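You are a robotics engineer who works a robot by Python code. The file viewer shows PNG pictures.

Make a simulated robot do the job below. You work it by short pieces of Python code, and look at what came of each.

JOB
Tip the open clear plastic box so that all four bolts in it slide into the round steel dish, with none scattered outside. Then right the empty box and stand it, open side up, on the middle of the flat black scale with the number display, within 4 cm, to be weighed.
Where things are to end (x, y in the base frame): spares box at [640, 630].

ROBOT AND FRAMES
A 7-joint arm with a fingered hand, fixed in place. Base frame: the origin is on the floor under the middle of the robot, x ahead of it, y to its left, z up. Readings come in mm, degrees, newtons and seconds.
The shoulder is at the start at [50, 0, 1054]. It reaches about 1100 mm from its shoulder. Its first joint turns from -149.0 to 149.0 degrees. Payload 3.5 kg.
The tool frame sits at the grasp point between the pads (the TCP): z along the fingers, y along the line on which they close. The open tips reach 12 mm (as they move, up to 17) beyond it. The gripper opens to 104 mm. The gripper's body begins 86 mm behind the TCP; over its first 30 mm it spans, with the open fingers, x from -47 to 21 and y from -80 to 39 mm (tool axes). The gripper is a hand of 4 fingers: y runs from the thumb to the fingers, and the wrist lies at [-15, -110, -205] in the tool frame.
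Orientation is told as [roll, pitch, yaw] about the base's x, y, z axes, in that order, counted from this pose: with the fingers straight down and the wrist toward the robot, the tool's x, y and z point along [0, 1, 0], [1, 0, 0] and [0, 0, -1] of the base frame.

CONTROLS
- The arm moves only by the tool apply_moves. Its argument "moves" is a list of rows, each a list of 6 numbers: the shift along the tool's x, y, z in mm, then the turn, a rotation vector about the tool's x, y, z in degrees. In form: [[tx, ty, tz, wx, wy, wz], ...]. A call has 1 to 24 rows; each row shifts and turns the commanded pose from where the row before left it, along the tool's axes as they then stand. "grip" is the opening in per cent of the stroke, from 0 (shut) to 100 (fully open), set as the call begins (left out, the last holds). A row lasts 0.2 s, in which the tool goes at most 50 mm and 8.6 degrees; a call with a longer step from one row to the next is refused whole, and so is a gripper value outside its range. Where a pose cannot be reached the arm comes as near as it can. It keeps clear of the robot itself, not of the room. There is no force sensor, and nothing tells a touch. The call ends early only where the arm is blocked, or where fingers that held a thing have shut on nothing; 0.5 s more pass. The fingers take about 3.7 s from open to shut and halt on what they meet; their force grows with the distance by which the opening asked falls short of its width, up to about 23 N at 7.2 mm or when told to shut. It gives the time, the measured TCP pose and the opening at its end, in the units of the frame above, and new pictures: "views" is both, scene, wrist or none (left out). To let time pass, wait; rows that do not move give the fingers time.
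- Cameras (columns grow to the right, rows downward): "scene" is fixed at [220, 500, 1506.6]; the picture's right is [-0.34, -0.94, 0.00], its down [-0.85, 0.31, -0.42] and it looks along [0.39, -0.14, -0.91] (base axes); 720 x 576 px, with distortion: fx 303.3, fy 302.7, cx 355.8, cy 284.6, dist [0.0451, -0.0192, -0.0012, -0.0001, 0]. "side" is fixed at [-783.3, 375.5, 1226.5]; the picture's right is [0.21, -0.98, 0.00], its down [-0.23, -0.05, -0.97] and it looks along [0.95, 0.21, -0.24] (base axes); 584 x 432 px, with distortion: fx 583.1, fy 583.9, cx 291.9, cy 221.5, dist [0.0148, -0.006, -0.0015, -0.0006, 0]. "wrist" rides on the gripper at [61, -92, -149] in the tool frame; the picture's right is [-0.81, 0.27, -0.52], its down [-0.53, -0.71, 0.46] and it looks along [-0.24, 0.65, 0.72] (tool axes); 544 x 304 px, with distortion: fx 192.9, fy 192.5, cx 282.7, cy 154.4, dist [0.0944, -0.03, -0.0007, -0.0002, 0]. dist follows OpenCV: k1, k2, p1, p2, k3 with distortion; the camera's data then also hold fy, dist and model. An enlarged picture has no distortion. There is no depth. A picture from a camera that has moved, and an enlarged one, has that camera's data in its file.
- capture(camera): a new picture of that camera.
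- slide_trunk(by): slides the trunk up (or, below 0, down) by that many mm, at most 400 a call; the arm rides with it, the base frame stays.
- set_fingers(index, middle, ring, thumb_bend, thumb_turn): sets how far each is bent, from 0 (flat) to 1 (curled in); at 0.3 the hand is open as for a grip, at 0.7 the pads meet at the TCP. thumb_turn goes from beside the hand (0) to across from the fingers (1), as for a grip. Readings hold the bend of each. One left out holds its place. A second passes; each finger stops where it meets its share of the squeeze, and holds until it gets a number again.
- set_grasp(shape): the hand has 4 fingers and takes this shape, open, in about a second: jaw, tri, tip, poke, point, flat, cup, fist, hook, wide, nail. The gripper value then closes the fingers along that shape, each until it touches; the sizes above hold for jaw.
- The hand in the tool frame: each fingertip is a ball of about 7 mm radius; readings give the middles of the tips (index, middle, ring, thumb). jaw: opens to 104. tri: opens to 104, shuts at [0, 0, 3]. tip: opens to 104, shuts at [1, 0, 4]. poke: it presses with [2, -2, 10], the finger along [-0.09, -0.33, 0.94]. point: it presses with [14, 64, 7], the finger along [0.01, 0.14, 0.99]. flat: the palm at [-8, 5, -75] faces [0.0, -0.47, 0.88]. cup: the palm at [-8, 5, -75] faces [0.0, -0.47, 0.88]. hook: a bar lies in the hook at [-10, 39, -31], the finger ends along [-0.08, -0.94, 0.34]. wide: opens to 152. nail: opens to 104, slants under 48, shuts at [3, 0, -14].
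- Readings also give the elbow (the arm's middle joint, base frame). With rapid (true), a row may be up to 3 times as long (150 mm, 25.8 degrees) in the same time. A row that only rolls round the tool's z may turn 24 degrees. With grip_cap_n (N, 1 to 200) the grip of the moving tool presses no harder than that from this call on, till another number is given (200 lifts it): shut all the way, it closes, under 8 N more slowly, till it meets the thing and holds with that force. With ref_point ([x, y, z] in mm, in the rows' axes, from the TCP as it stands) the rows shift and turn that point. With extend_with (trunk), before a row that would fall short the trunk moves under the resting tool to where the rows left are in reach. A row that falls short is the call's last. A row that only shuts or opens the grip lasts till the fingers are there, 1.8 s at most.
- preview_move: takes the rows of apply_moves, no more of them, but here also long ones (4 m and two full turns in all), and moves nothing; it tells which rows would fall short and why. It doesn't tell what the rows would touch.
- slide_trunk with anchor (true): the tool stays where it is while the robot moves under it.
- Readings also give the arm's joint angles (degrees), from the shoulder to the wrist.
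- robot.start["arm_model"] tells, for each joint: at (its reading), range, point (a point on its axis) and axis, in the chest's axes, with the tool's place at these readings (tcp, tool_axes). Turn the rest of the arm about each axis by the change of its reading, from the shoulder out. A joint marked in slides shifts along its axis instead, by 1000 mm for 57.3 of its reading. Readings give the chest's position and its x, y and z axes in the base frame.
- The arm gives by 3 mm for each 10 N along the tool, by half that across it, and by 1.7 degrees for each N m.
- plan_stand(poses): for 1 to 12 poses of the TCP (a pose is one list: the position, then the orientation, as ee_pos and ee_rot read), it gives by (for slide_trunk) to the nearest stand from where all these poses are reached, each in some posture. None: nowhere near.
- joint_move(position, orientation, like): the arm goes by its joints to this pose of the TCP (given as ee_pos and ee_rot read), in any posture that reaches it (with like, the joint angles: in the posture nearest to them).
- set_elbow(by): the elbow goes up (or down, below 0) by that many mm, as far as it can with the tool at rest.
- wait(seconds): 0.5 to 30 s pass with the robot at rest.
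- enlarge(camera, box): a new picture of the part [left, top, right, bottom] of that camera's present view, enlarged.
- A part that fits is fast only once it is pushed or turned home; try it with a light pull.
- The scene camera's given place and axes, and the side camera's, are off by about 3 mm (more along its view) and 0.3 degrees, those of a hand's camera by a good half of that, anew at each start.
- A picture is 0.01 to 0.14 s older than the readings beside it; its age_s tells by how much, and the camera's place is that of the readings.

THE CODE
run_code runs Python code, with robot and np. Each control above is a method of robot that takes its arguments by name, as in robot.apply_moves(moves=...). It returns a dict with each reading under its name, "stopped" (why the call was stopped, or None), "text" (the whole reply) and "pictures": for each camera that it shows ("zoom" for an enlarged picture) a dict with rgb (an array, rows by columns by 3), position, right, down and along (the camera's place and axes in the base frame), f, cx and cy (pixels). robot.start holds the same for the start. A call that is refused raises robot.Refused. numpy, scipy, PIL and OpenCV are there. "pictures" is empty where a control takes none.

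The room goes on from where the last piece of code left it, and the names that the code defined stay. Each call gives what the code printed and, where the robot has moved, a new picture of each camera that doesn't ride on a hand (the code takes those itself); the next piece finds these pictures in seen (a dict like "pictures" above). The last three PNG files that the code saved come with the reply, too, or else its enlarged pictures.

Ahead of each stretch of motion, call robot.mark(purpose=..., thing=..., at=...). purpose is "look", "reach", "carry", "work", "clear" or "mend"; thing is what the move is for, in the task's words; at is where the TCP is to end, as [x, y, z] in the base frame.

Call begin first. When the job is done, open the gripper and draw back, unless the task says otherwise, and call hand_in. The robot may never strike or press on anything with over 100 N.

Request:
begin()

```text
The code runs in /workdir/runs/start0.
clock: 0.0
ee_pos: [508.2, 248.9, 1117.6]
ee_rot: [0.1, 0.1, 0.1]
grip_width: 103.6
shape: jaw
bend: [0.3, 0.3, 0.3, 0.3, 0.97]
fingertips: [[5.9, 58.1, 3.5], [-10.6, 58.9, 3.8], [-28.0, 58.9, -0.3], [-0.2, -59.0, 2.5]]
joint angles: [-33.9, 122.7, 2.8, 2.8, -19.6, -90.6, 28.0]
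elbow: [326.4, 187.1, 1271.6]
trunk travel left (down, up): [-539.0, 171.0]
chest position: [-0.7, 1.1, 1053.8]
chest axes: [[1.0, 0.0, 0.0006], [0.0, 1.0, -0.0008], [-0.0006, 0.0008, 1.0]]
at 0 s; pictures: scene, side
```

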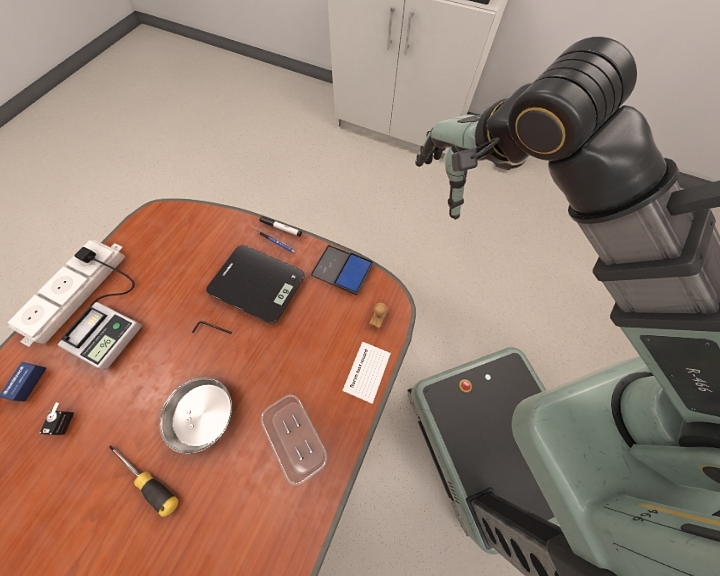

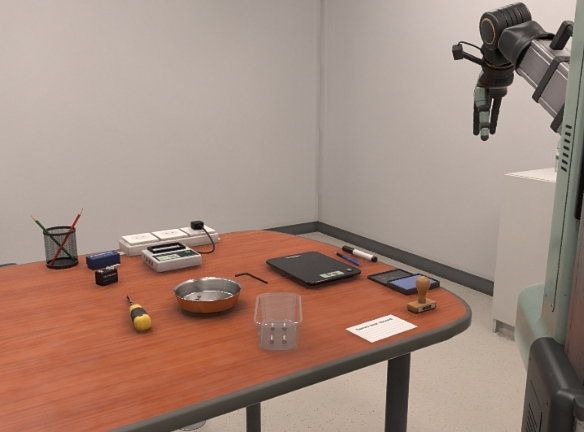

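```python
import numpy as np, cv2
from PIL import Image
print(robot.start.keys())
print(robot.start['arm_model'])
for k,v in robot.start['pictures'].items():
    print(k,{a:b for a,b in v.items() if a!='rgb'})
z1=robot.enlarge(camera='scene',box=[235,380,355,500])
z2=robot.enlarge(camera='side',box=[230,275,330,365])
z3=robot.enlarge(camera='scene',box=[140,360,260,470])
for z in (z1,z2,z3):
    print({a:b for a,b in z['pictures']['zoom'].items() if a!='rgb'}, z['pictures']['zoom']['rgb'].shape)
```

```text
dict_keys(['stopped', 'text', 'clock', 'ee_pos', 'ee_rot', 'grip_width', 'shape', 'bend', 'fingertips', 'joint angles', 'elbow', 'trunk travel left (down, up)', 'chest position', 'chest axes', 'pictures', 'arm_model'])
{'at': [-33.89, 122.71, 2.82, 2.82, -19.61, -90.63, 27.99], 'range': [[-147.0, 147.0], [38.0, 138.0], [0.0, 14.0], [0.0, 14.0], [-164.0, 164.0], [-115.0, 115.0], [-172.0, 172.0]], 'point': [[50.5, -0.7, -129.4], [50.6, -0.8, 0.6], [280.7, 153.5, 178.5], [329.1, 186.0, 215.9], [329.1, 186.0, 215.9], [399.0, 232.8, 269.9], [438.0, 232.9, 218.0]], 'axis': [[-0.0006, 0.0008, -1.0], [0.5575, -0.8301, -0.001], [0.6988, 0.4687, 0.5403], [0.6988, 0.4687, 0.5403], [0.6988, 0.4687, 0.5403], [0.3748, -0.8833, 0.2815], [0.6014, 0.0006, -0.7989]], 'slides': [False, False, True, True, False, False, False], 'tcp': [509.3, 248.0, 64.6], 'tool_axes': [[0.0001, 1.0, 0.0008], [1.0, -0.0001, -0.0005], [-0.0005, 0.0008, -1.0]]}
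scene {'position': array([ 220. ,  500. , 1506.6]), 'right': array([-0.3386, -0.9409,  0.    ]), 'down': array([-0.8545,  0.3075, -0.4187]), 'along': array([ 0.394 , -0.1418, -0.9081]), 'f': 303.3, 'cx': 355.8, 'cy': 284.6, 'fy': 302.7, 'dist': array([ 0.0451, -0.0192, -0.0012, -0.0001,  0.    ]), 'model': 'radial', 'age_s': 0.112}
wrist {'position': array([ 416.9,  311. , 1266.8]), 'right': array([ 0.2752, -0.8105,  0.5172]), 'down': array([-0.7137, -0.5326, -0.4548]), 'along': array([ 0.644 , -0.2439, -0.7251]), 'f': 192.9, 'cx': 282.7, 'cy': 154.4, 'fy': 192.5, 'dist': array([ 0.0944, -0.03  , -0.0007, -0.0002,  0.    ]), 'model': 'radial', 'age_s': 0.04}
side {'position': array([-783.3,  375.5, 1226.5]), 'right': array([ 0.2143, -0.9768,  0.    ]), 'down': array([-0.2317, -0.0508, -0.9715]), 'along': array([ 0.9489,  0.2082, -0.2372]), 'f': 583.1, 'cx': 291.9, 'cy': 221.5, 'fy': 583.9, 'dist': array([ 0.0148, -0.006 , -0.0015, -0.0006,  0.    ]), 'model': 'radial', 'age_s': 0.055}
{'position': array([ 220. ,  500. , 1506.6]), 'right': array([-0.3386, -0.9409,  0.    ]), 'down': array([-0.8545,  0.3075, -0.4187]), 'along': array([ 0.394 , -0.1418, -0.9081]), 'f': 1488.5, 'cx': 655.3, 'cy': -465.1, 'age_s': 0.112} (579, 720, 3)
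{'position': array([-783.3,  375.5, 1226.5]), 'right': array([ 0.2143, -0.9768,  0.    ]), 'down': array([-0.2317, -0.0508, -0.9715]), 'along': array([ 0.9489,  0.2082, -0.2372]), 'f': 2830.2, 'cx': 349.6, 'cy': -259.7, 'age_s': 0.055} (436, 584, 3)
{'position': array([ 220. ,  500. , 1506.6]), 'right': array([-0.3386, -0.9409,  0.    ]), 'down': array([-0.8545,  0.3075, -0.4187]), 'along': array([ 0.394 , -0.1418, -0.9081]), 'f': 1613.3, 'cx': 1174.2, 'cy': -395.7, 'age_s': 0.112} (579, 720, 3)
at 0 s; pictures: 002_zoom.png, 003_zoom.png, 004_zoom.png
```

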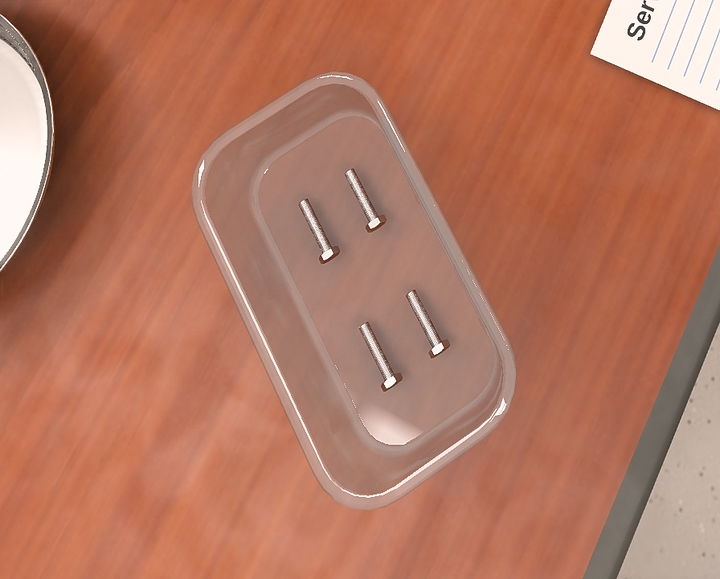

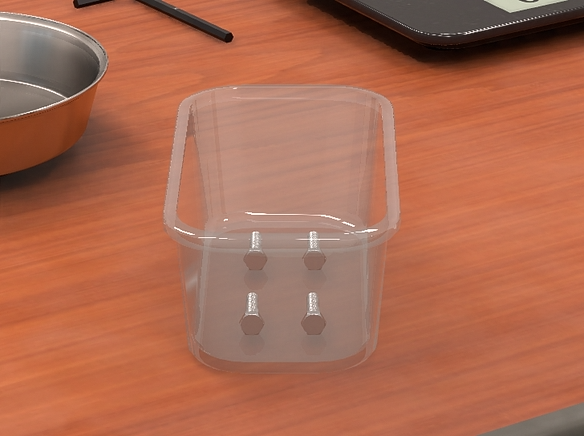

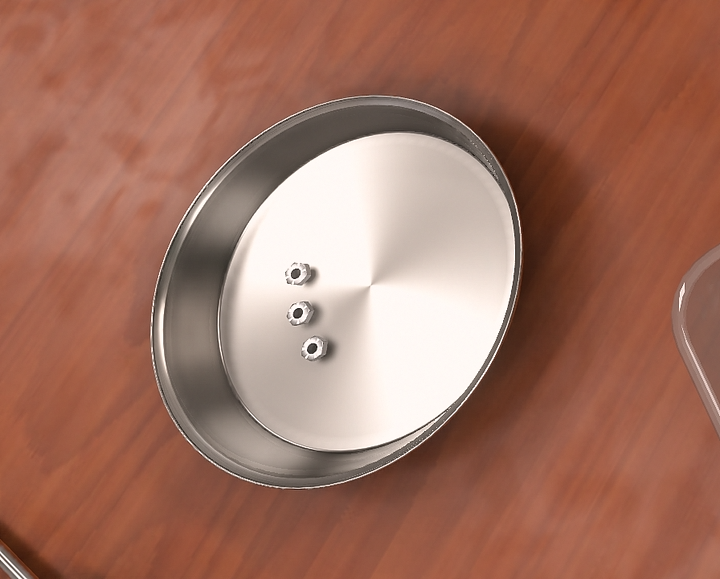

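```python
P1=z1['pictures']['zoom'];P2=z2['pictures']['zoom'];P3=z3['pictures']['zoom']
P4=robot.enlarge(camera='side',box=[160,260,260,335])['pictures']['zoom']
P5=robot.enlarge(camera='side',box=[258,235,368,305])['pictures']['zoom']
P6=robot.enlarge(camera='scene',box=[195,235,315,335])['pictures']['zoom']
def ray(P,u,v):
    if 'dist' in P:
        K=np.array([[P['f'],0,P['cx']],[0,P.get('fy',P['f']),P['cy']],[0,0,1]])
        x,y=cv2.undistortPoints(np.array([[[u,v]]],float),K,np.array(P['dist']))[0,0]
    else:
        x=(u-P['cx'])/P['f'];y=(v-P['cy'])/P['f']
    d=P['right']*x+P['down']*y+P['along']
    return np.array(P['position'],float),d/np.linalg.norm(d)
def onz(P,u,v,z):
    o,d=ray(P,u,v);return o+d*(z-o[2])/d[2]
def tri(*obs):
    A=np.zeros((3,3));b=np.zeros(3);rs=[]
    for P,u,v in obs:
        o,d=ray(P,u,v);M=np.eye(3)-np.outer(d,d);A+=M;b+=M@o;rs.append((M,o))
    X=np.linalg.solve(A,b)
    return X,[np.linalg.norm(M@(X-o)) for M,o in rs]
def proj(P,X):
    X=np.atleast_2d(X)-P['position']
    x=X@P['right']/(X@P['along']);y=X@P['down']/(X@P['along'])
    if 'dist' in P:
        k1,k2,p1,p2,k3=P['dist'];r=x*x+y*y;s=1+k1*r+k2*r*r+k3*r**3
        x,y=x*s+2*p1*x*y+p2*(r+2*x*x),y*s+p1*(r+2*y*y)+2*p2*x*y
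    return np.c_[x*P['f']+P['cx'],y*P.get('fy',P['f'])+P['cy']]
np.set_printoptions(precision=1,suppress=True,linewidth=150)
# bolt heads
for a,b in [((328,255),(255,258)),((375,223),(314,258)),((391,383),(251,322)),((438,349),(313,323))]:
    print(tri((P1,*a),(P2,*b)))
```

```text
(array([257.9, 645. , 746.3]), [np.float64(1.3940863996608965), np.float64(1.3940863996607005)])
(array([263.5, 621.3, 746. ]), [np.float64(1.2210804989893065), np.float64(1.2210804989892594)])
(array([198.5, 631.5, 746.7]), [np.float64(1.3566420662289311), np.float64(1.3566420662289314)])
(array([204.2, 608.1, 746. ]), [np.float64(1.3847193258704231), np.float64(1.3847193258706385)])
at 0 s; pictures: 005_zoom.png, 006_zoom.png, 007_zoom.png
```

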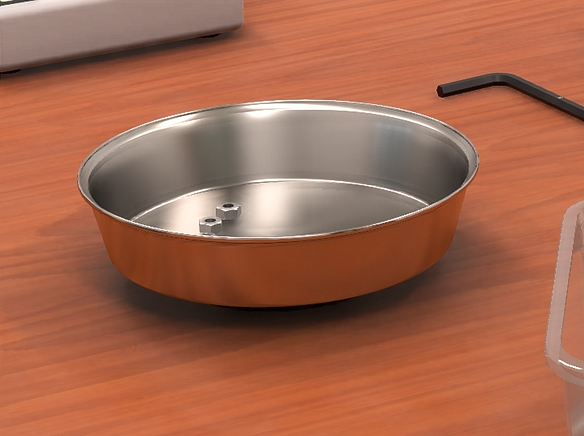

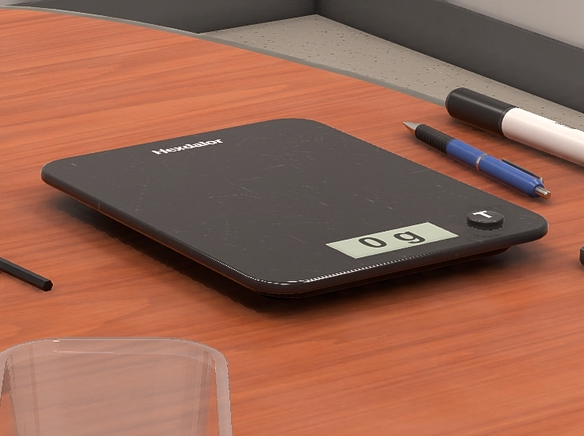

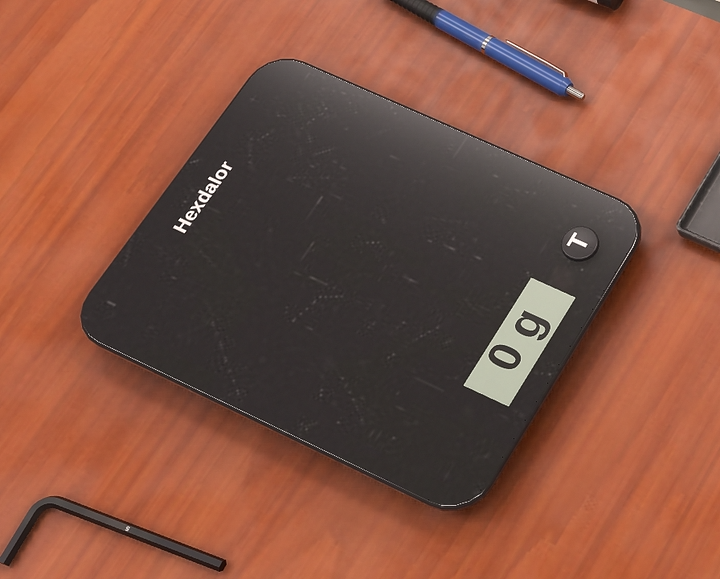

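```python
print('disp')
for a,b in [((464,386),(326,245)),((509,406),(355,258)),((576,297),(459,236)),((531,277),(427,223)),((579,243),(485,216)),((224,566),(48,286)),((583,96),(549,195))]:
    print(tri((P6,*a),(P5,*b)))
print('nuts')
print(tri((P3,297,273),(P4,229,206)), tri((P3,299,313),(P4,210,221)))
from scipy.optimize import least_squares
# dish rim
r3=[(375,96),(152,330),(300,489),(522,255),(210,182),(470,133),(459,404),(196,443),(290,118),(384,468)]
r4=[(78,180),(479,160),(290,100),(260,240),(150,228),(400,217),(150,124),(400,112)]
def res(p):
    out=[]
    for P,pts in((P3,r3),(P4,r4)):
        for u,v in pts:
            X=onz(P,u,v,p[2]);out.append((np.hypot(*(X[:2]-p[:2]))-p[3])*(1 if P is P3 else .5))
    return out
s=least_squares(res,[400,780,780,80]);print(s.x,s.fun)
dish=s.x
print(onz(P3,371,286,744))
```

```text
disp
(array([572.9, 603.9, 754.5]), [np.float64(0.7027418311994378), np.float64(0.7027418311992805)])
(array([556. , 587.1, 755.1]), [np.float64(0.3489780850422778), np.float64(0.3489780850423347)])
(array([599. , 544.3, 754.6]), [np.float64(0.21837449982399637), np.float64(0.21837449982412543)])
(array([616.6, 561.8, 754. ]), [np.float64(0.10712318995344552), np.float64(0.10712318995334884)])
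(array([624.8, 535.4, 756.7]), [np.float64(0.405020198373077), np.float64(0.40502019837289727)])
(array([531.6, 727.4, 739.3]), [np.float64(0.6874481973640425), np.float64(0.6874481973642576)])
(array([713.1, 513.1, 740.7]), [np.float64(0.20204446584908314), np.float64(0.2020444658491001)])
nuts
(array([375.7, 843.9, 755.4]), [np.float64(1.2917419798387288), np.float64(1.2917419798388448)]) (array([359.4, 845.2, 755.3]), [np.float64(1.217832291067806), np.float64(1.2178322910677803)])
[361.  818.5 778.5  74.8] [ 0.2  0.7  0.8  0.1  0.3 -1.1 -1.  -0.5  0.1  0.8 -1.2  1.5  0.6  0.5 -1.   0.3 -1.2 -0.3]
[361.6 820.9 744. ]
at 0 s; pictures: none, as the robot has not moved
```

```python
for p in [(275,50),(652,210),(470,519),(70,332)]:
    print(onz(P6,*p,754.5))
print(np.mean([onz(P6,*p,754.5) for p in [(275,50),(652,210),(470,519),(70,332)]],0))
P7=robot.enlarge(camera='scene',box=[245,390,345,490])['pictures']['zoom']
P8=robot.enlarge(camera='side',box=[240,286,320,356])['pictures']['zoom']
def sdrr(X,c,yaw,a,b,r):
    d=X[:2]-c;cs,sn=np.cos(yaw),np.sin(yaw)
    q=np.abs([cs*d[0]+sn*d[1],-sn*d[0]+cs*d[1]])-np.array([a-r,b-r])
    return np.linalg.norm(np.maximum(q,0))+min(max(q),0)-r
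o1=[(335,71),(369,84),(420,168),(470,262),(509,340),(517,380),(505,420),(450,463),(400,497),(365,510),(327,497),(290,430),(240,320),(196,220),(192,188),(207,148),(260,109),(300,83)]
o2=[(290,85),(230,86),(340,86),(190,96),(178,115),(170,170),(164,220),(180,242),(220,252),(280,252),(340,252),(385,241),(400,220),(397,160),(393,110),(380,94)]
def res(p):
    out=[]
    for P,pts in((P1,o1),(P2,o2)):
        for u,v in pts:
            X=onz(P,u,v,p[2]);out.append(sdrr(X,p[:2],p[3],p[4],p[5],p[6])*(1 if P is P1 else .5))
    return out
s=least_squares(res,[240,630,800,.22,80,45,20]);print(s.x,np.degrees(s.x[3]),s.fun)
box=s.x
```

```text
[782.7 651.9 754.5]
[631.2 498.3 754.5]
[509.8 616.8 754.5]
[661.5 771.2 754.5]
[646.3 634.5 754.5]
[243.2 630.  795.    0.2  83.   46.   27.3] 12.488353332646746 [-0.6 -1.2 -0.3  0.1 -0.5 -0.4 -0.1 -1.2 -1.7 -0.5  0.7  1.1  1.1  0.5 -0.1 -0.5 -0.9 -0.6  1.9  1.4  1.6 -0.1 -1.6 -1.7 -2.  -0.1  1.8  1.8  2.1
  1.9  0.8  0.7  0.4  1.6]
at 0 s; pictures: 008_zoom.png, 009_zoom.png
```

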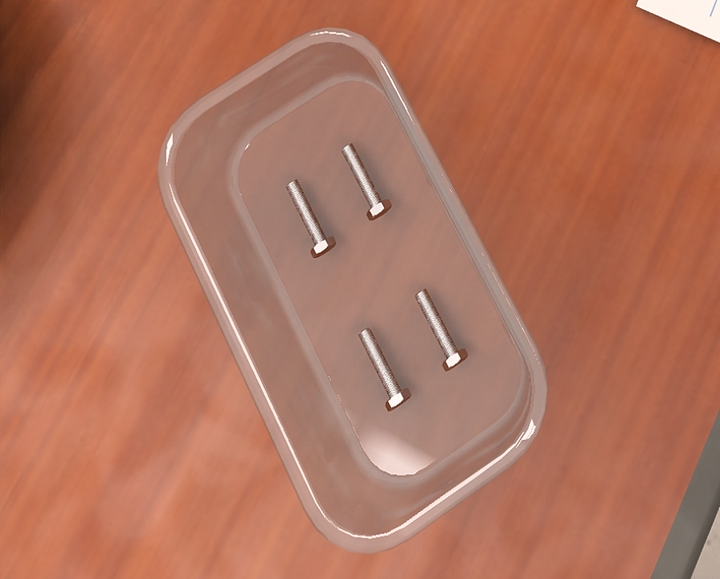

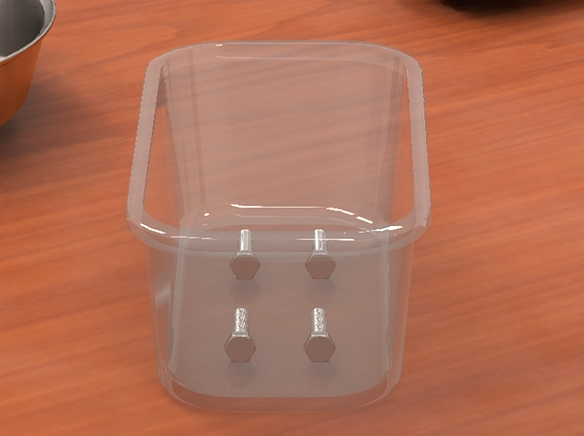

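```python
H1=robot.enlarge(camera='scene',box=[400,100,530,230])['pictures']['zoom']
H2=robot.enlarge(camera='side',box=[420,0,570,150])['pictures']['zoom']
W=robot.capture(camera='wrist')['pictures']['wrist']
Image.fromarray(H1['rgb']).save('h1.png');Image.fromarray(H2['rgb']).resize((1168,872)).save('h2.png');Image.fromarray(W['rgb']).resize((1088,608)).save('w.png')
```

```text
at 0 s; pictures: h1.png, h2.png, w.png
```

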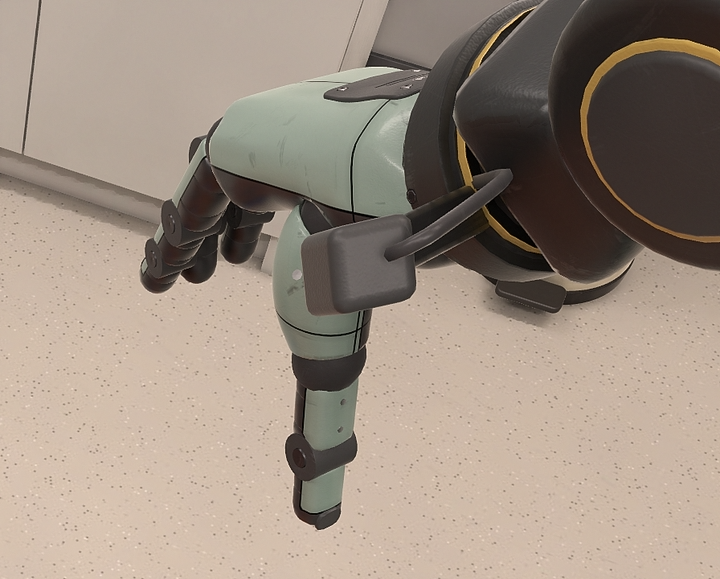

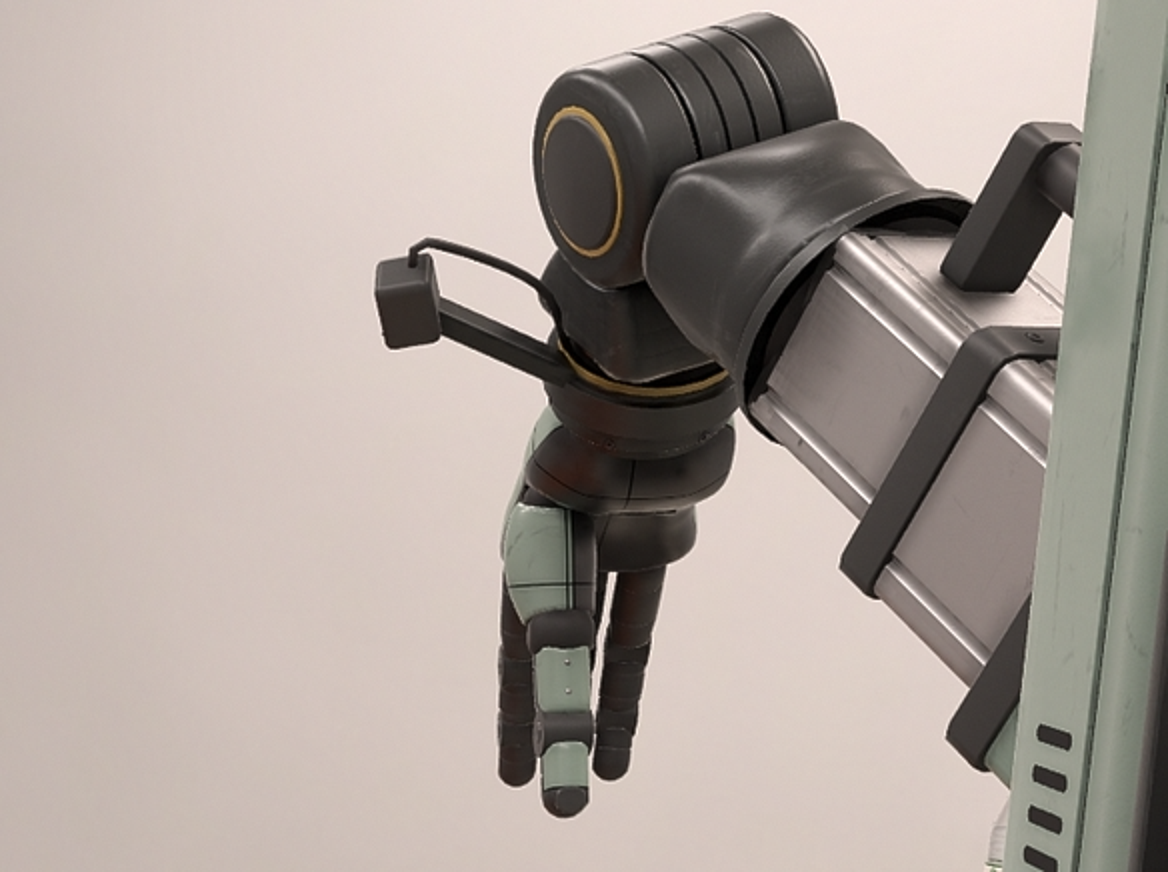

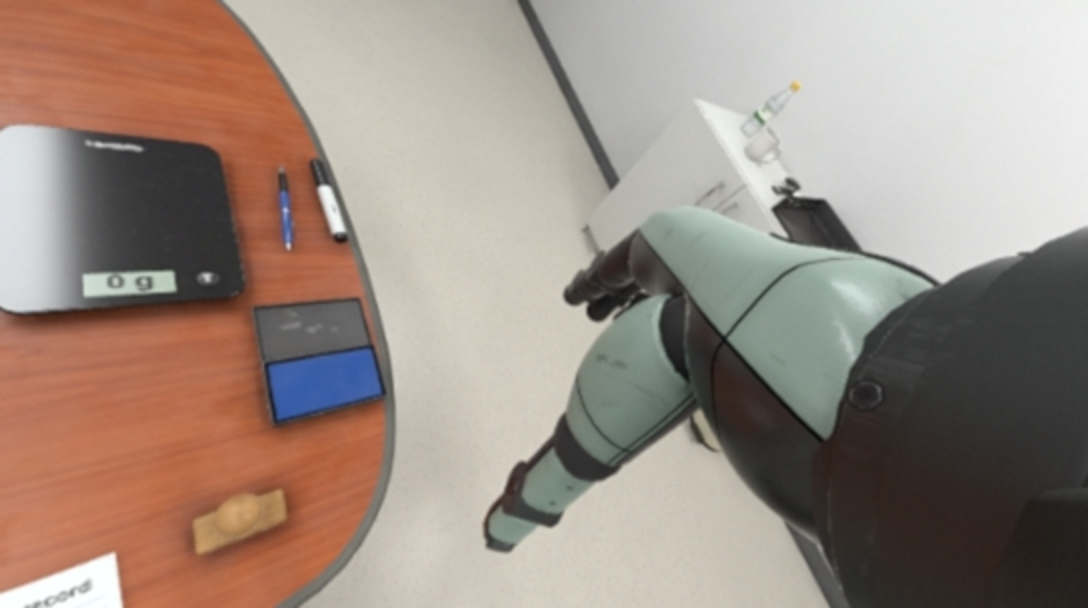

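```python
from scipy.spatial.transform import Rotation as Rot
R0=np.array([[0,1,0],[1,0,0],[0,0,-1.]]).T
def rpy2R(r): return Rot.from_euler('xyz',r,degrees=True).as_matrix()@R0
def R2rpy(R): return Rot.from_matrix(R@R0.T).as_euler('xyz',degrees=True)
st=robot.start
p0=np.array(st['ee_pos']);Rs=rpy2R(st['ee_rot'])
def ontoolx(P,u,v,x,p=p0,R=Rs):
    o,d=ray(P,u,v);o=R.T@(o-p);d=R.T@d
    return o+d*(x-o[0])/d[0]
for n,u,v,x in [('idx tip',155,278,6),('idx dip',152,257,14),('idx pip',169,222,15),('idx mcp',222,150,12),('th tip',317,510,0),('th ip',298,457,9),('th mp',328,365,0),('th inner',294,500,0),('th inner',296,420,0),('th inner',296,385,0),('th inner',292,355,0),('th inner',276,310,0),('th inner',274,270,0),('th inner',295,210,0)]:
    print(n,ontoolx(H1,u,v,x))
print(proj(H1,p0+np.array(st['fingertips'])@Rs.T))
am=st['arm_model']
def fk(q,ch=np.array(st['chest position']),full=False):
    T=np.eye(4);pts=[]
    for i in range(7):
        a=np.array(am['axis'][i]);a/=np.linalg.norm(a);p=np.array(am['point'][i]);d=np.radians(q[i]-am['at'][i])
        pts.append((T@np.r_[p,1])[:3]+ch)
        M=np.eye(4)
        if am['slides'][i]: M[:3,3]=a*d*1000
        else:
            M[:3,:3]=Rot.from_rotvec(a*d).as_matrix();M[:3,3]=p-M[:3,:3]@p
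        T=T@M
    pos=(T@np.r_[am['tcp'],1])[:3]+ch;R=T[:3,:3]@np.array(am['tool_axes']).T
    return (pos,R,pts) if full else (pos,R)
def ik(p,R,q0,chz=1053.8):
    ch=np.array([-0.7,1.1,chz])
    ex=lambda x:[x[0],x[1],x[2],x[2],x[3],x[4],x[5]]
    def f(x):
        pp,RR=fk(ex(x),ch);return np.r_[pp-p,200*Rot.from_matrix(RR@R.T).as_rotvec()]
    s=least_squares(f,[q0[0],q0[1],q0[2],q0[4],q0[5],q0[6]],method='lm')
    return np.array(ex(s.x)),np.linalg.norm(s.fun)
print(fk(st['joint angles']))
```

```text
idx tip [ 6.  67.5  8.6]
idx dip [14.  61.1 -9.8]
idx pip [ 15.   54.1 -32. ]
idx mcp [ 12.   38.6 -72.9]
th tip [  0.  -55.2   6.7]
th ip [  9.  -45.3 -14.2]
th mp [  0.  -32.4 -41.8]
th inner [  0.  -43.   15.7]
th inner [  0.  -28.3 -11. ]
th inner [  0.  -21.9 -21.7]
th inner [  0.  -14.6 -28.8]
th inner [  0.    0.9 -34.7]
th inner [  0.    8.7 -45.4]
th inner [  0.    8.4 -70.3]
[[168.  284.4]
 [205.7 272.8]
 [248.8 253.2]
 [326.  510.5]]
(array([ 508.2,  249. , 1118. ]), array([[-0.,  1., -0.],
       [ 1.,  0.,  0.],
       [ 0., -0., -1.]]))
at 0 s; pictures: none, as the robot has not moved
```

```python
H3=robot.enlarge(camera='side',box=[450,80,520,145])['pictures']['zoom']
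H4=robot.enlarge(camera='wrist',box=[220,95,380,290])['pictures']['zoom']
H5=robot.enlarge(camera='scene',box=[405,115,475,175])['pictures']['zoom']
tt=lambda X:Rs.T@(X-p0)
for n,a,b,c in [('ip cap',(298,457),(539/2,735/2),(517/2,478/2)),('mp',(328,365),(560/2,630/2),(588/2,443/2)),('dot1',(343,402),(568/2,662/2),(570/2,487/2)),('dot2',(340,429),(568/2,691/2),(552/2,502/2)),('nail',(326,520),(567/2,800/2),(499/2,545/2))]:
    X,e=tri((H1,*a),(H2,*b),(W,*c));print(n,tt(X),np.array(e))
```

```text
ip cap [ 11.  -48.7 -15.6] [2.1 0.7 1.7]
mp [  6.6 -41.3 -50.4] [2.1 0.6 1.9]
dot1 [  3.6 -51.  -40.8] [3.  0.9 2.5]
dot2 [  3.2 -54.2 -31.3] [3.  0.9 2.5]
nail [  1.5 -64.5   4.6] [2.7 1.1 2.2]
at 0 s; pictures: 013_zoom.png, 014_zoom.png, 015_zoom.png
```

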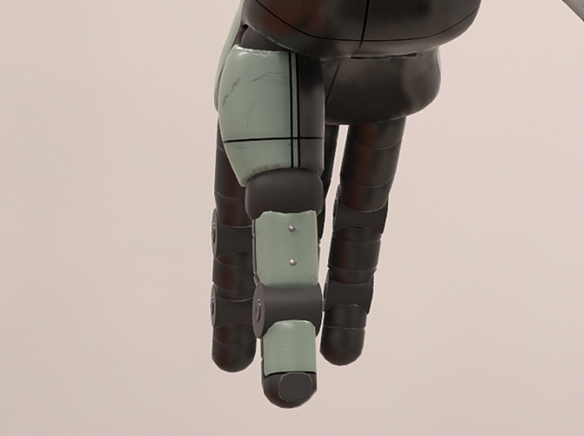

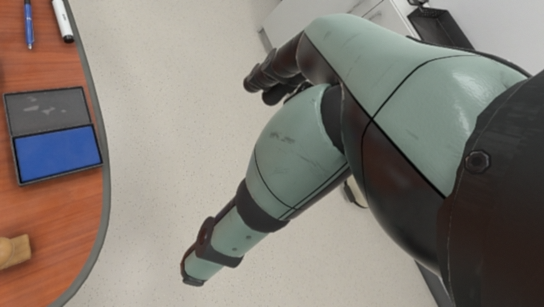

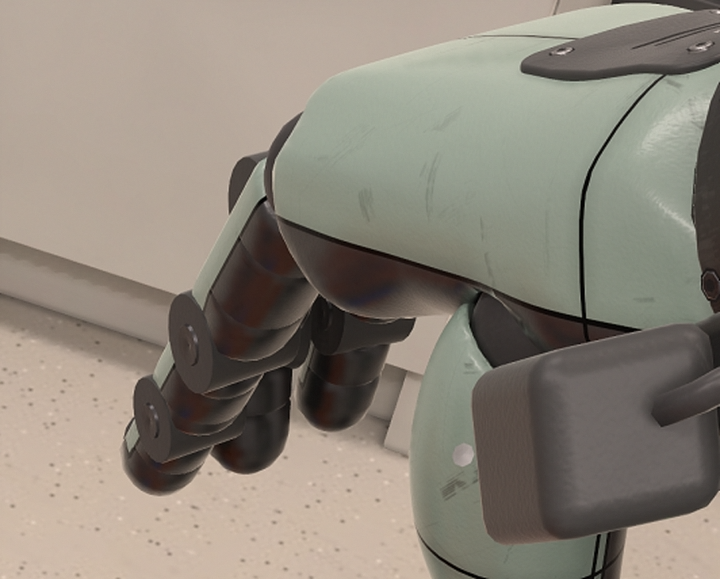

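```python
for n,a,b in [('pip',(188,343),(214,232)),('dip',(151,418),(213,305)),('tip',(158,460),(233,352)),('ringtip',(337,395),(341,347)),('ring dip cap',(322,322),(322,297))]:
    X,e=tri((H5,*a),(H3,*b));print(n,tt(X),np.array(e))
def rr(a,b,r,z,n=8):
    pts=[]
    for k,(sx,sy) in enumerate([(1,1),(-1,1),(-1,-1),(1,-1)]):
        for t in np.linspace(0,np.pi/2,n)+k*np.pi/2:
            pts.append([sx*(a-r)+r*np.cos(t),sy*(b-r)+r*np.sin(t),z])
    return np.array(pts)
Rz=lambda d:Rot.from_euler('z',d,degrees=True).as_matrix()
Ry=lambda d:Rot.from_euler('y',d,degrees=True).as_matrix()
loops=[rr(82.5,45.5,27,59),rr(77,40,22,59),rr(72,36.5,19,1)]
def overlay(P,pb,Rb,name,sc=2):
    im=cv2.resize(P['rgb'],None,fx=sc,fy=sc,interpolation=cv2.INTER_CUBIC).copy()
    for L,c in zip(loops,[(0,255,0),(255,255,0),(0,200,255)]):
        uv=(proj(P,pb+L@Rb.T)+.5)*sc-.5
        cv2.polylines(im,[np.round(uv).astype(np.int32)],True,c,1,cv2.LINE_AA)
    Image.fromarray(im).save(name)
pb0=np.array([243.2,630,738.]);Rb0=Rz(12.7)
overlay(P7,pb0,Rb0,'a.png');overlay(P8,pb0,Rb0,'b.png')
S=st['pictures']['scene'];D=st['pictures']['side']
for n,p in [('edge',(315,570)),('edge',(365,440)),('edge',(408,335)),('edge',(410,300)),('stamp',(377,320)),('paper',(367,372)),('screwdr',(168,505)),('tip',(111,447)),('hex',(200,323)),('pad',(342,268))]:
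    print(n,onz(S,*p,738))
print('paper',tri((S,343,390),(D,346,329)),tri((S,372,403),(D,372,343)),tri((S,390,353),(D,417,326)))
```

```text
pip [ 16.7  51.8 -33.3] [0.8 0.8]
dip [14.5 60.6 -9.4] [0.8 0.8]
tip [ 7.1 65.6  6.4] [0.3 0.3]
ringtip [-27.3  66.3   3.7] [1.1 1.1]
ring dip cap [-20.6  68.2 -12.4] [1.5 1.5]
edge [ 12.  657.8 738. ]
edge [184.9 490.7 738. ]
edge [372.4 301.7 738. ]
edge [459.9 256.8 738. ]
stamp [437.2 362.2 738. ]
paper [321.2 434.3 738. ]
screwdr [213.6 912.  738. ]
tip [ 364.6 1018.7  738. ]
hex [586.8 800.  738. ]
pad [616.2 399.4 738. ]
paper (array([301.6, 502.7, 739. ]), [np.float64(0.4759392134427486), np.float64(0.4759392134429204)]) (array([251.3, 447.1, 737.6]), [np.float64(1.085581174650448), np.float64(1.0855811746505555)]) (array([344.8, 363.4, 740. ]), [np.float64(0.2501888280408346), np.float64(0.2501888280409216)])
at 0 s; pictures: a.png, b.png
```

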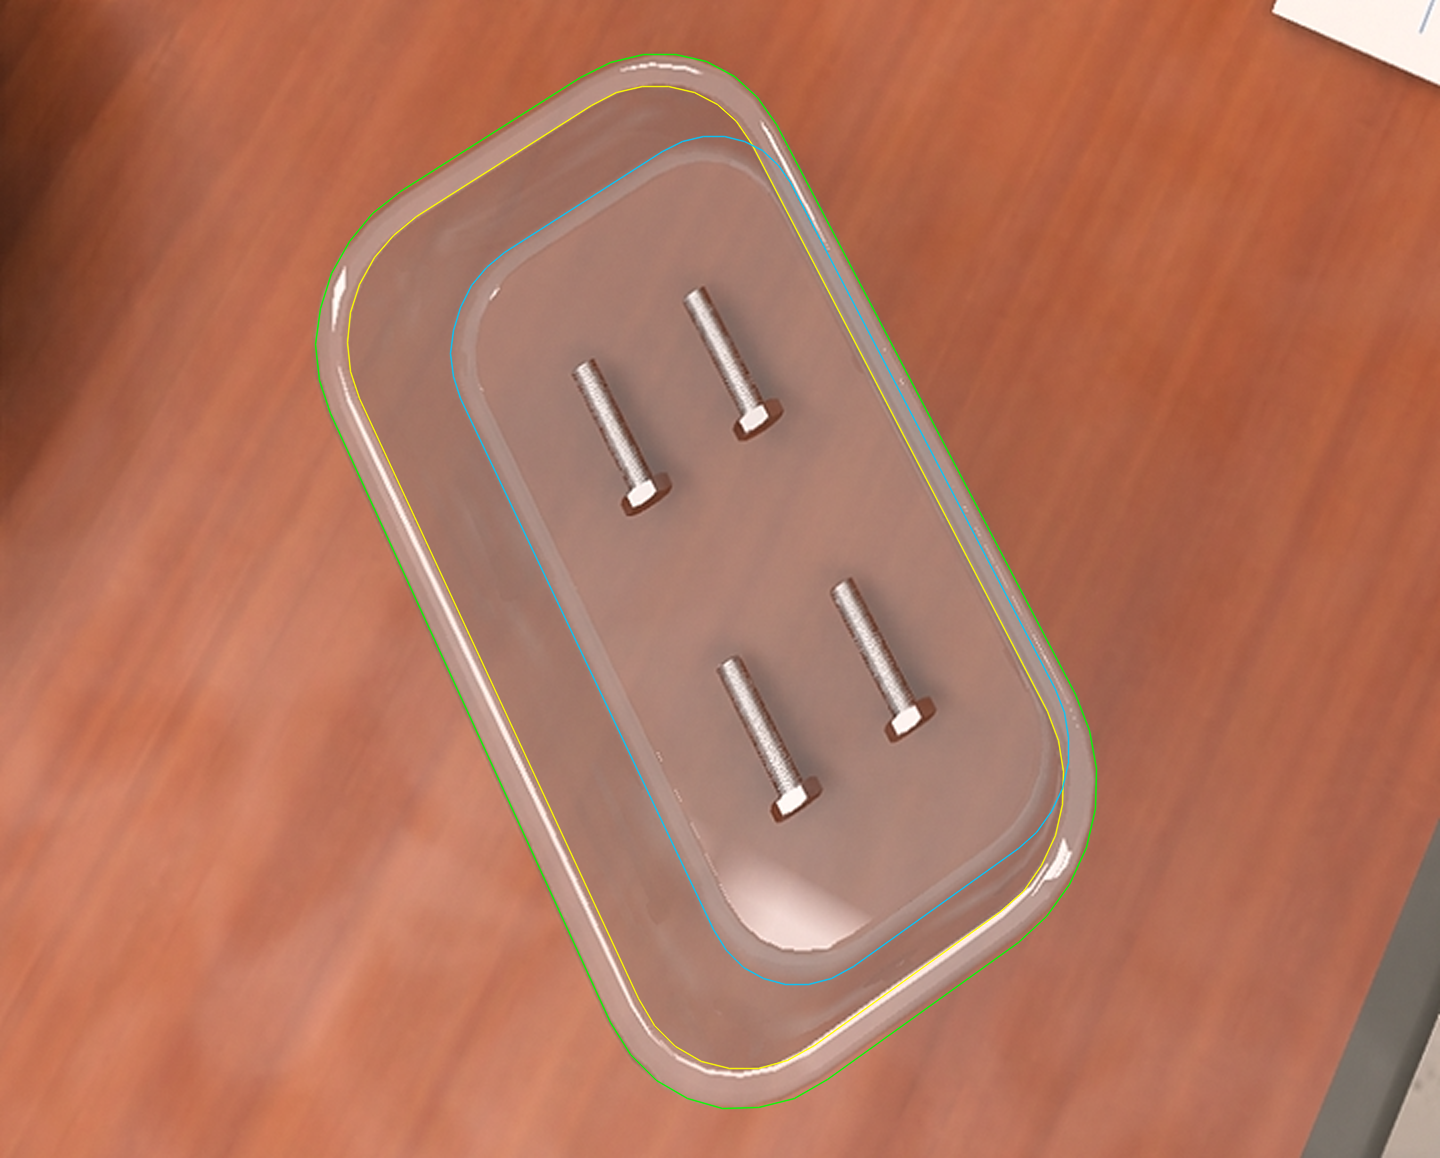

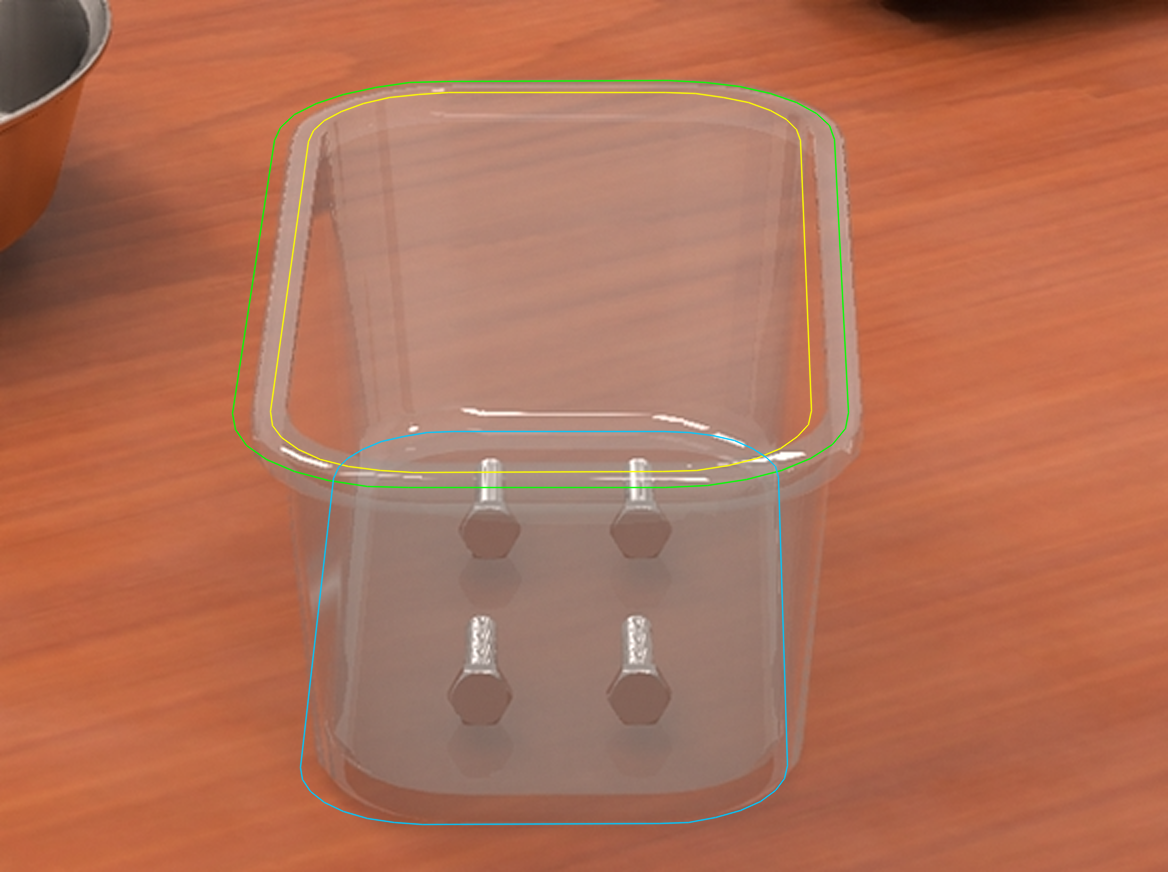

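```python
F={'i':np.array([[9,24,-73],[7.5,44.3,-36],[6.5,53,-12.5],[5.9,58.1,3.5]]),
   'm':np.array([[-13,24,-76],[-12,44.5,-37],[-11,53.7,-12.5],[-10.6,58.9,3.8]]),
   'r':np.array([[-35,24,-75],[-32,45,-39],[-29.5,54,-16],[-28,58.9,-.3]]),
   't':np.array([[3,-20,-85],[3,-36,-48],[1,-50,-18],[0,-59,2.5]])}
RAD={'i':[9,8.5,7.7,7],'m':[9,8.5,7.7,7],'r':[9,8.5,7.7,7],'t':[14,10,8.7,7.5]}
Rx=lambda d:Rot.from_euler('x',d,degrees=True).as_matrix()
def chain(k,a):
    J=F[k].copy();sg=-1 if k=='t' else 1
    for j,w in enumerate([1,.6,.4]):
        J[j+1:]=(J[j+1:]-J[j])@Rx(sg*a*w*(.85 if k=='t' else 1)).T+J[j]
    t=np.linspace(0,3,46)
    return np.array([np.interp(t,range(4),J[:,c]) for c in range(3)]).T,np.interp(t,range(4),RAD[k])
AS=np.arange(-6,16,.25)
CH={k:[chain(k,a) for a in AS] for k in F}
print([chain(k,26)[0][-1] for k in F])
def sd2(X,a,b,r):
    q=np.abs(X[:,:2])-np.c_[a-r+0*X[:,0],b-r+0*X[:,0]]
    return np.linalg.norm(np.maximum(q,0),axis=1)+np.minimum(q.max(1),0)-r
def sdbox(X,fl=True):
    h=np.clip(X[:,2],0,59)/59
    def ext(d,dz): return np.hypot(np.maximum(d,0),np.maximum(dz,0))+np.minimum(np.maximum(d,dz),0)
    d1=ext(sd2(X,72+5*h,36.5+3.7*h,19+3*h),X[:,2]-59)
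    d2=ext(sd2(X,82.5,45.5,27),np.abs(X[:,2]-56.5)-2.5)
    return np.minimum(d1,d2) if fl else d1
def Rg(tilt,roll,yaw):
    base=np.array([[0,0,-1],[0,1,0],[1,0,0.]]).T
    return Rz(yaw)@Ry(tilt)@Rx(-roll)@base
def ev(p,tilt,roll,yaw,fl=True):
    R=Rg(tilt,roll,yaw);p=np.array(p,float)
    print('---',p,tilt,roll,yaw,'cam',p+R@[61,-92,-149],'wrist',p+R@[-15,-110,-205])
    for k in F:
        X,r=chain(k,0);X=X@R.T+p;cl=(sdbox(X,fl)-r).min()
        for a,(X,r) in zip(AS,CH[k]):
            X=X@R.T+p;d=sdbox(X,fl)-r
            if d.min()<0:break
        j=d.argmin();n=np.array([(sdbox(X[j:j+1]+e*.01,fl)-sdbox(X[j:j+1],fl))[0]/.01 for e in np.eye(3)])
        print(k,'clear %.1f'%cl,'a',a,'seg %.2f'%(j/15),'contact',X[j]-n*r[j],'n %.2f %.2f %.2f'%tuple(n),'tip',X[-1],'table %.1f'%(X[:,2]-r).min())
ev([-50,0,22],28,0,0)
ev([-50,1,28],20,10,0)
ev([-50,1,31],18,15,0)
ev([-50,1,31],18,15,4)
ev([-50,1,31],14,15,-4)
ev([-50,1,35],12,20,0)
ev([-50,1,31],18,15,0,False)
```

```text
[array([5.9, 7.5, 6.4]), array([-10.6,   6.3,   6.6]), array([-28. ,   9.2,   3.3]), array([ 0. , -7.1,  8.8])]
--- [-50.   0.  22.] 28 0 0 cam [-210.2  -92.    38.1] wrist [-224.  -110.   131.5]
i clear 8.4 a 6.5 seg 2.20 contact [-56.9  37.1  19.7] n -0.17 0.99 -0.07 tip [-46.2  45.7  13.3] table 6.3
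m clear -0.8 a -1.25 seg 0.93 contact [-74.1  38.   54. ] n -0.66 0.69 -0.30 tip [-42.6  61.3  30.1] table 23.1
r clear -2.8 a -2.75 seg 1.47 contact [-60.4  44.9  58.9] n -0.16 0.84 0.52 tip [-39.2  63.8  48. ] table 41.0
t clear 4.7 a 4.0 seg 1.93 contact [-62.7 -36.2  30.1] n -0.43 -0.90 -0.08 tip [-45.1 -51.4  19.4] table 11.9
--- [-50.   1.  28.] 20 10 0 cam [-205.1 -100.2   37.5] wrist [-231.1 -104.7  129.9]
i clear 9.2 a 6.25 seg 2.33 contact [-57.   37.   16.6] n -0.18 0.98 -0.07 tip [-47.8  45.4  12.5] table 5.5
m clear 7.4 a 7.0 seg 1.87 contact [-58.8  38.   36. ] n -0.22 0.98 -0.07 tip [-41.5  47.1  27.7] table 20.7
r clear 3.6 a 3.75 seg 1.53 contact [-63.5  44.   57.4] n -0.30 0.95 0.00 tip [-41.5  57.   44.6] table 37.6
t clear 1.8 a 1.5 seg 1.87 contact [-63.7 -36.9  42.3] n -0.44 -0.90 -0.08 tip [-43.2 -54.3  35.9] table 28.4
--- [-50.   1.  31.] 18 15 0 cam [-202.6 -103.7   43.7] wrist [-231.7 -101.4  135.2]
i clear 8.4 a 5.5 seg 2.40 contact [-57.1  36.9  15.3] n -0.18 0.98 -0.07 tip [-48.9  45.5  11.7] table 4.7
m clear 9.7 a 7.25 seg 1.93 contact [-58.6  38.   34.3] n -0.21 0.98 -0.07 tip [-42.6  46.7  27.3] table 20.3
r clear 6.2 a 5.75 seg 1.67 contact [-62.4  44.4  54.3] n -0.26 0.97 0.00 tip [-42.2  54.8  43.8] table 36.8
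t clear -3.2 a -5.0 seg 1.67 contact [-70.6 -40.8  54. ] n -0.54 -0.79 -0.30 tip [-46.7 -64.8  48.4] table 40.9
--- [-50.   1.  31.] 18 15 4 cam [-194.9 -114.    43.7] wrist [-224.1 -113.8  135.2]
i clear 8.7 a 5.5 seg 2.47 contact [-58.5  36.6  14.9] n -0.26 0.97 -0.07 tip [-52.   45.4  11.7] table 4.7
m clear 10.0 a 7.25 seg 2.13 contact [-58.1  38.   32.9] n -0.20 0.98 -0.07 tip [-45.8  47.1  27.3] table 20.3
r clear 6.3 a 5.75 seg 1.73 contact [-64.1  43.9  54. ] n -0.32 0.95 -0.05 tip [-46.   55.2  43.8] table 36.8
t clear -3.5 a -5.25 seg 1.67 contact [-68.  -42.2  54. ] n -0.45 -0.85 -0.29 tip [-42.3 -64.8  48.6] table 41.1
--- [-50.   1.  31.] 14 15 -4 cam [-210.   -92.7   33. ] wrist [-245.2  -88.   122.3]
i clear 7.8 a 5.5 seg 2.27 contact [-55.6  37.1  15.2] n -0.11 0.99 -0.07 tip [-44.5  45.2  11.8] table 4.8
m clear 9.7 a 7.5 seg 1.93 contact [-56.3  38.2  33.7] n -0.11 0.99 -0.07 tip [-39.1  45.5  27.9] table 20.9
r clear 6.7 a 6.25 seg 1.67 contact [-60.7  44.7  54. ] n -0.19 0.98 -0.08 tip [-39.2  53.2  44.5] table 37.5
t clear -1.2 a -2.5 seg 1.80 contact [-71.1 -40.4  54.1] n -0.45 -0.63 -0.64 tip [-50.  -60.6  46.9] table 39.3
--- [-50.   1.  35.] 12 20 0 cam [-201.1 -106.3   40.7] wrist [-239.8  -97.2  128.2]
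i clear 6.4 a 4.25 seg 2.33 contact [-57.7  36.9  14.6] n -0.21 0.98 -0.07 tip [-48.5  46.   11.5] table 4.5
m clear 10.0 a 7.25 seg 2.13 contact [-56.5  38.2  32.3] n -0.12 0.99 -0.07 tip [-43.1  46.4  28.2] table 21.2
r clear 8.8 a 7.75 seg 1.80 contact [-62.   44.4  54.1] n -0.23 0.92 -0.30 tip [-43.4  52.2  45. ] table 38.0
t clear -6.7 a -5.75 seg 1.73 contact [-70.1 -41.   57.1] n -0.54 -0.84 0.00 tip [-48.  -64.2  58.8] table 42.6
--- [-50.   1.  31.] 18 15 0 cam [-202.6 -103.7   43.7] wrist [-231.7 -101.4  135.2]
i clear 8.4 a 5.5 seg 2.40 contact [-57.1  36.9  15.3] n -0.18 0.98 -0.07 tip [-48.9  45.5  11.7] table 4.7
m clear 9.7 a 7.25 seg 1.93 contact [-58.6  38.   34.3] n -0.21 0.98 -0.07 tip [-42.6  46.7  27.3] table 20.3
r clear 11.8 a 10.5 seg 3.00 contact [-39.8  38.9  45.9] n 0.00 1.00 -0.06 tip [-39.8  45.9  45.5] table 38.5
t clear 0.2 a 0.25 seg 1.87 contact [-63.6 -37.5  49. ] n -0.42 -0.91 -0.08 tip [-42.7 -55.5  44.6] table 37.1
at 0 s; pictures: none, as the robot has not moved
```

```python
ev([-50,-1,28],18,10,0)
ev([-52,-1,28],18,10,3)
ev([-54,-1,28],18,10,3)
ev([-52,-1,28],18,10,6)
ev([-52,-1,28],18,10,3,False)
```

```text
--- [-50.  -1.  28.] 18 10 0 cam [-205.3 -102.2   32.1] wrist [-234.5 -106.7  123.6]
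i clear 7.3 a 5.0 seg 2.27 contact [-57.9  36.8  16.5] n -0.22 0.97 -0.07 tip [-48.   45.8  12.4] table 5.4
m clear 7.2 a 5.5 seg 1.87 contact [-59.4  38.   35.5] n -0.25 0.97 -0.07 tip [-42.3  48.1  27.7] table 20.7
r clear 2.2 a 2.25 seg 1.53 contact [-64.8  43.6  56.8] n -0.35 0.94 0.00 tip [-43.1  57.8  44.8] table 37.8
t clear 3.8 a 3.25 seg 1.93 contact [-62.1 -37.4  40.7] n -0.37 -0.93 -0.07 tip [-42.4 -53.   35.2] table 27.7
--- [-52.  -1.  28.] 18 10 3 cam [-201.8 -110.2   32.1] wrist [-230.7 -116.2  123.6]
i clear 8.5 a 5.25 seg 2.47 contact [-58.7  36.7  15.6] n -0.26 0.96 -0.07 tip [-52.3  45.4  12.4] table 5.4
m clear 8.4 a 6.0 seg 2.13 contact [-58.6  37.9  33.5] n -0.22 0.98 -0.07 tip [-46.6  47.5  27.8] table 20.8
r clear 3.3 a 3.0 seg 1.67 contact [-66.   43.2  55.4] n -0.39 0.92 0.00 tip [-47.6  56.7  44.8] table 37.8
t clear 4.3 a 3.75 seg 1.93 contact [-61.8 -37.5  40.5] n -0.35 -0.93 -0.07 tip [-41.5 -51.6  34.9] table 27.4
--- [-54.  -1.  28.] 18 10 3 cam [-203.8 -110.2   32.1] wrist [-232.7 -116.2  123.6]
i clear 9.3 a 5.75 seg 2.67 contact [-57.6  36.5  14.6] n -0.22 0.98 -0.07 tip [-53.9  44.5  12.5] table 5.5
m clear 9.3 a 6.25 seg 2.27 contact [-58.5  38.   32.7] n -0.21 0.98 -0.07 tip [-48.4  47.   27.9] table 20.9
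r clear 4.2 a 3.5 seg 1.80 contact [-65.2  43.6  54. ] n -0.36 0.93 -0.01 tip [-49.2  55.8  44.9] table 37.9
t clear 5.1 a 4.25 seg 2.07 contact [-60.6 -37.8  39.6] n -0.30 -0.95 -0.07 tip [-43.3 -50.6  34.7] table 27.2
--- [-52.  -1.  28.] 18 10 6 cam [-195.9 -117.9   32.1] wrist [-224.4 -125.4  123.6]
i clear 8.8 a 5.5 seg 2.53 contact [-59.5  36.2  15.3] n -0.31 0.95 -0.07 tip [-54.5  44.9  12.4] table 5.4
m clear 8.8 a 6.25 seg 2.20 contact [-59.5  37.4  33.1] n -0.27 0.96 -0.07 tip [-48.9  47.2  27.9] table 20.9
r clear 3.6 a 3.25 seg 1.73 contact [-66.9  42.7  54.7] n -0.43 0.90 0.00 tip [-50.4  56.4  44.9] table 37.9
t clear 4.1 a 3.5 seg 1.93 contact [-60.2 -38.2  40.6] n -0.28 -0.96 -0.07 tip [-38.9 -51.5  35.1] table 27.6
--- [-52.  -1.  28.] 18 10 3 cam [-201.8 -110.2   32.1] wrist [-230.7 -116.2  123.6]
i clear 8.5 a 5.25 seg 2.47 contact [-58.7  36.7  15.6] n -0.26 0.96 -0.07 tip [-52.3  45.4  12.4] table 5.4
m clear 8.4 a 6.0 seg 2.13 contact [-58.6  37.9  33.5] n -0.22 0.98 -0.07 tip [-46.6  47.5  27.8] table 20.8
r clear 8.9 a 7.5 seg 1.87 contact [-60.4  39.1  54.1] n -0.26 0.97 -0.07 tip [-44.4  48.5  45.5] table 38.5
t clear 4.4 a 3.75 seg 1.93 contact [-61.8 -37.5  40.5] n -0.35 -0.93 -0.07 tip [-41.5 -51.6  34.9] table 27.4
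at 0 s; pictures: none, as the robot has not moved
```

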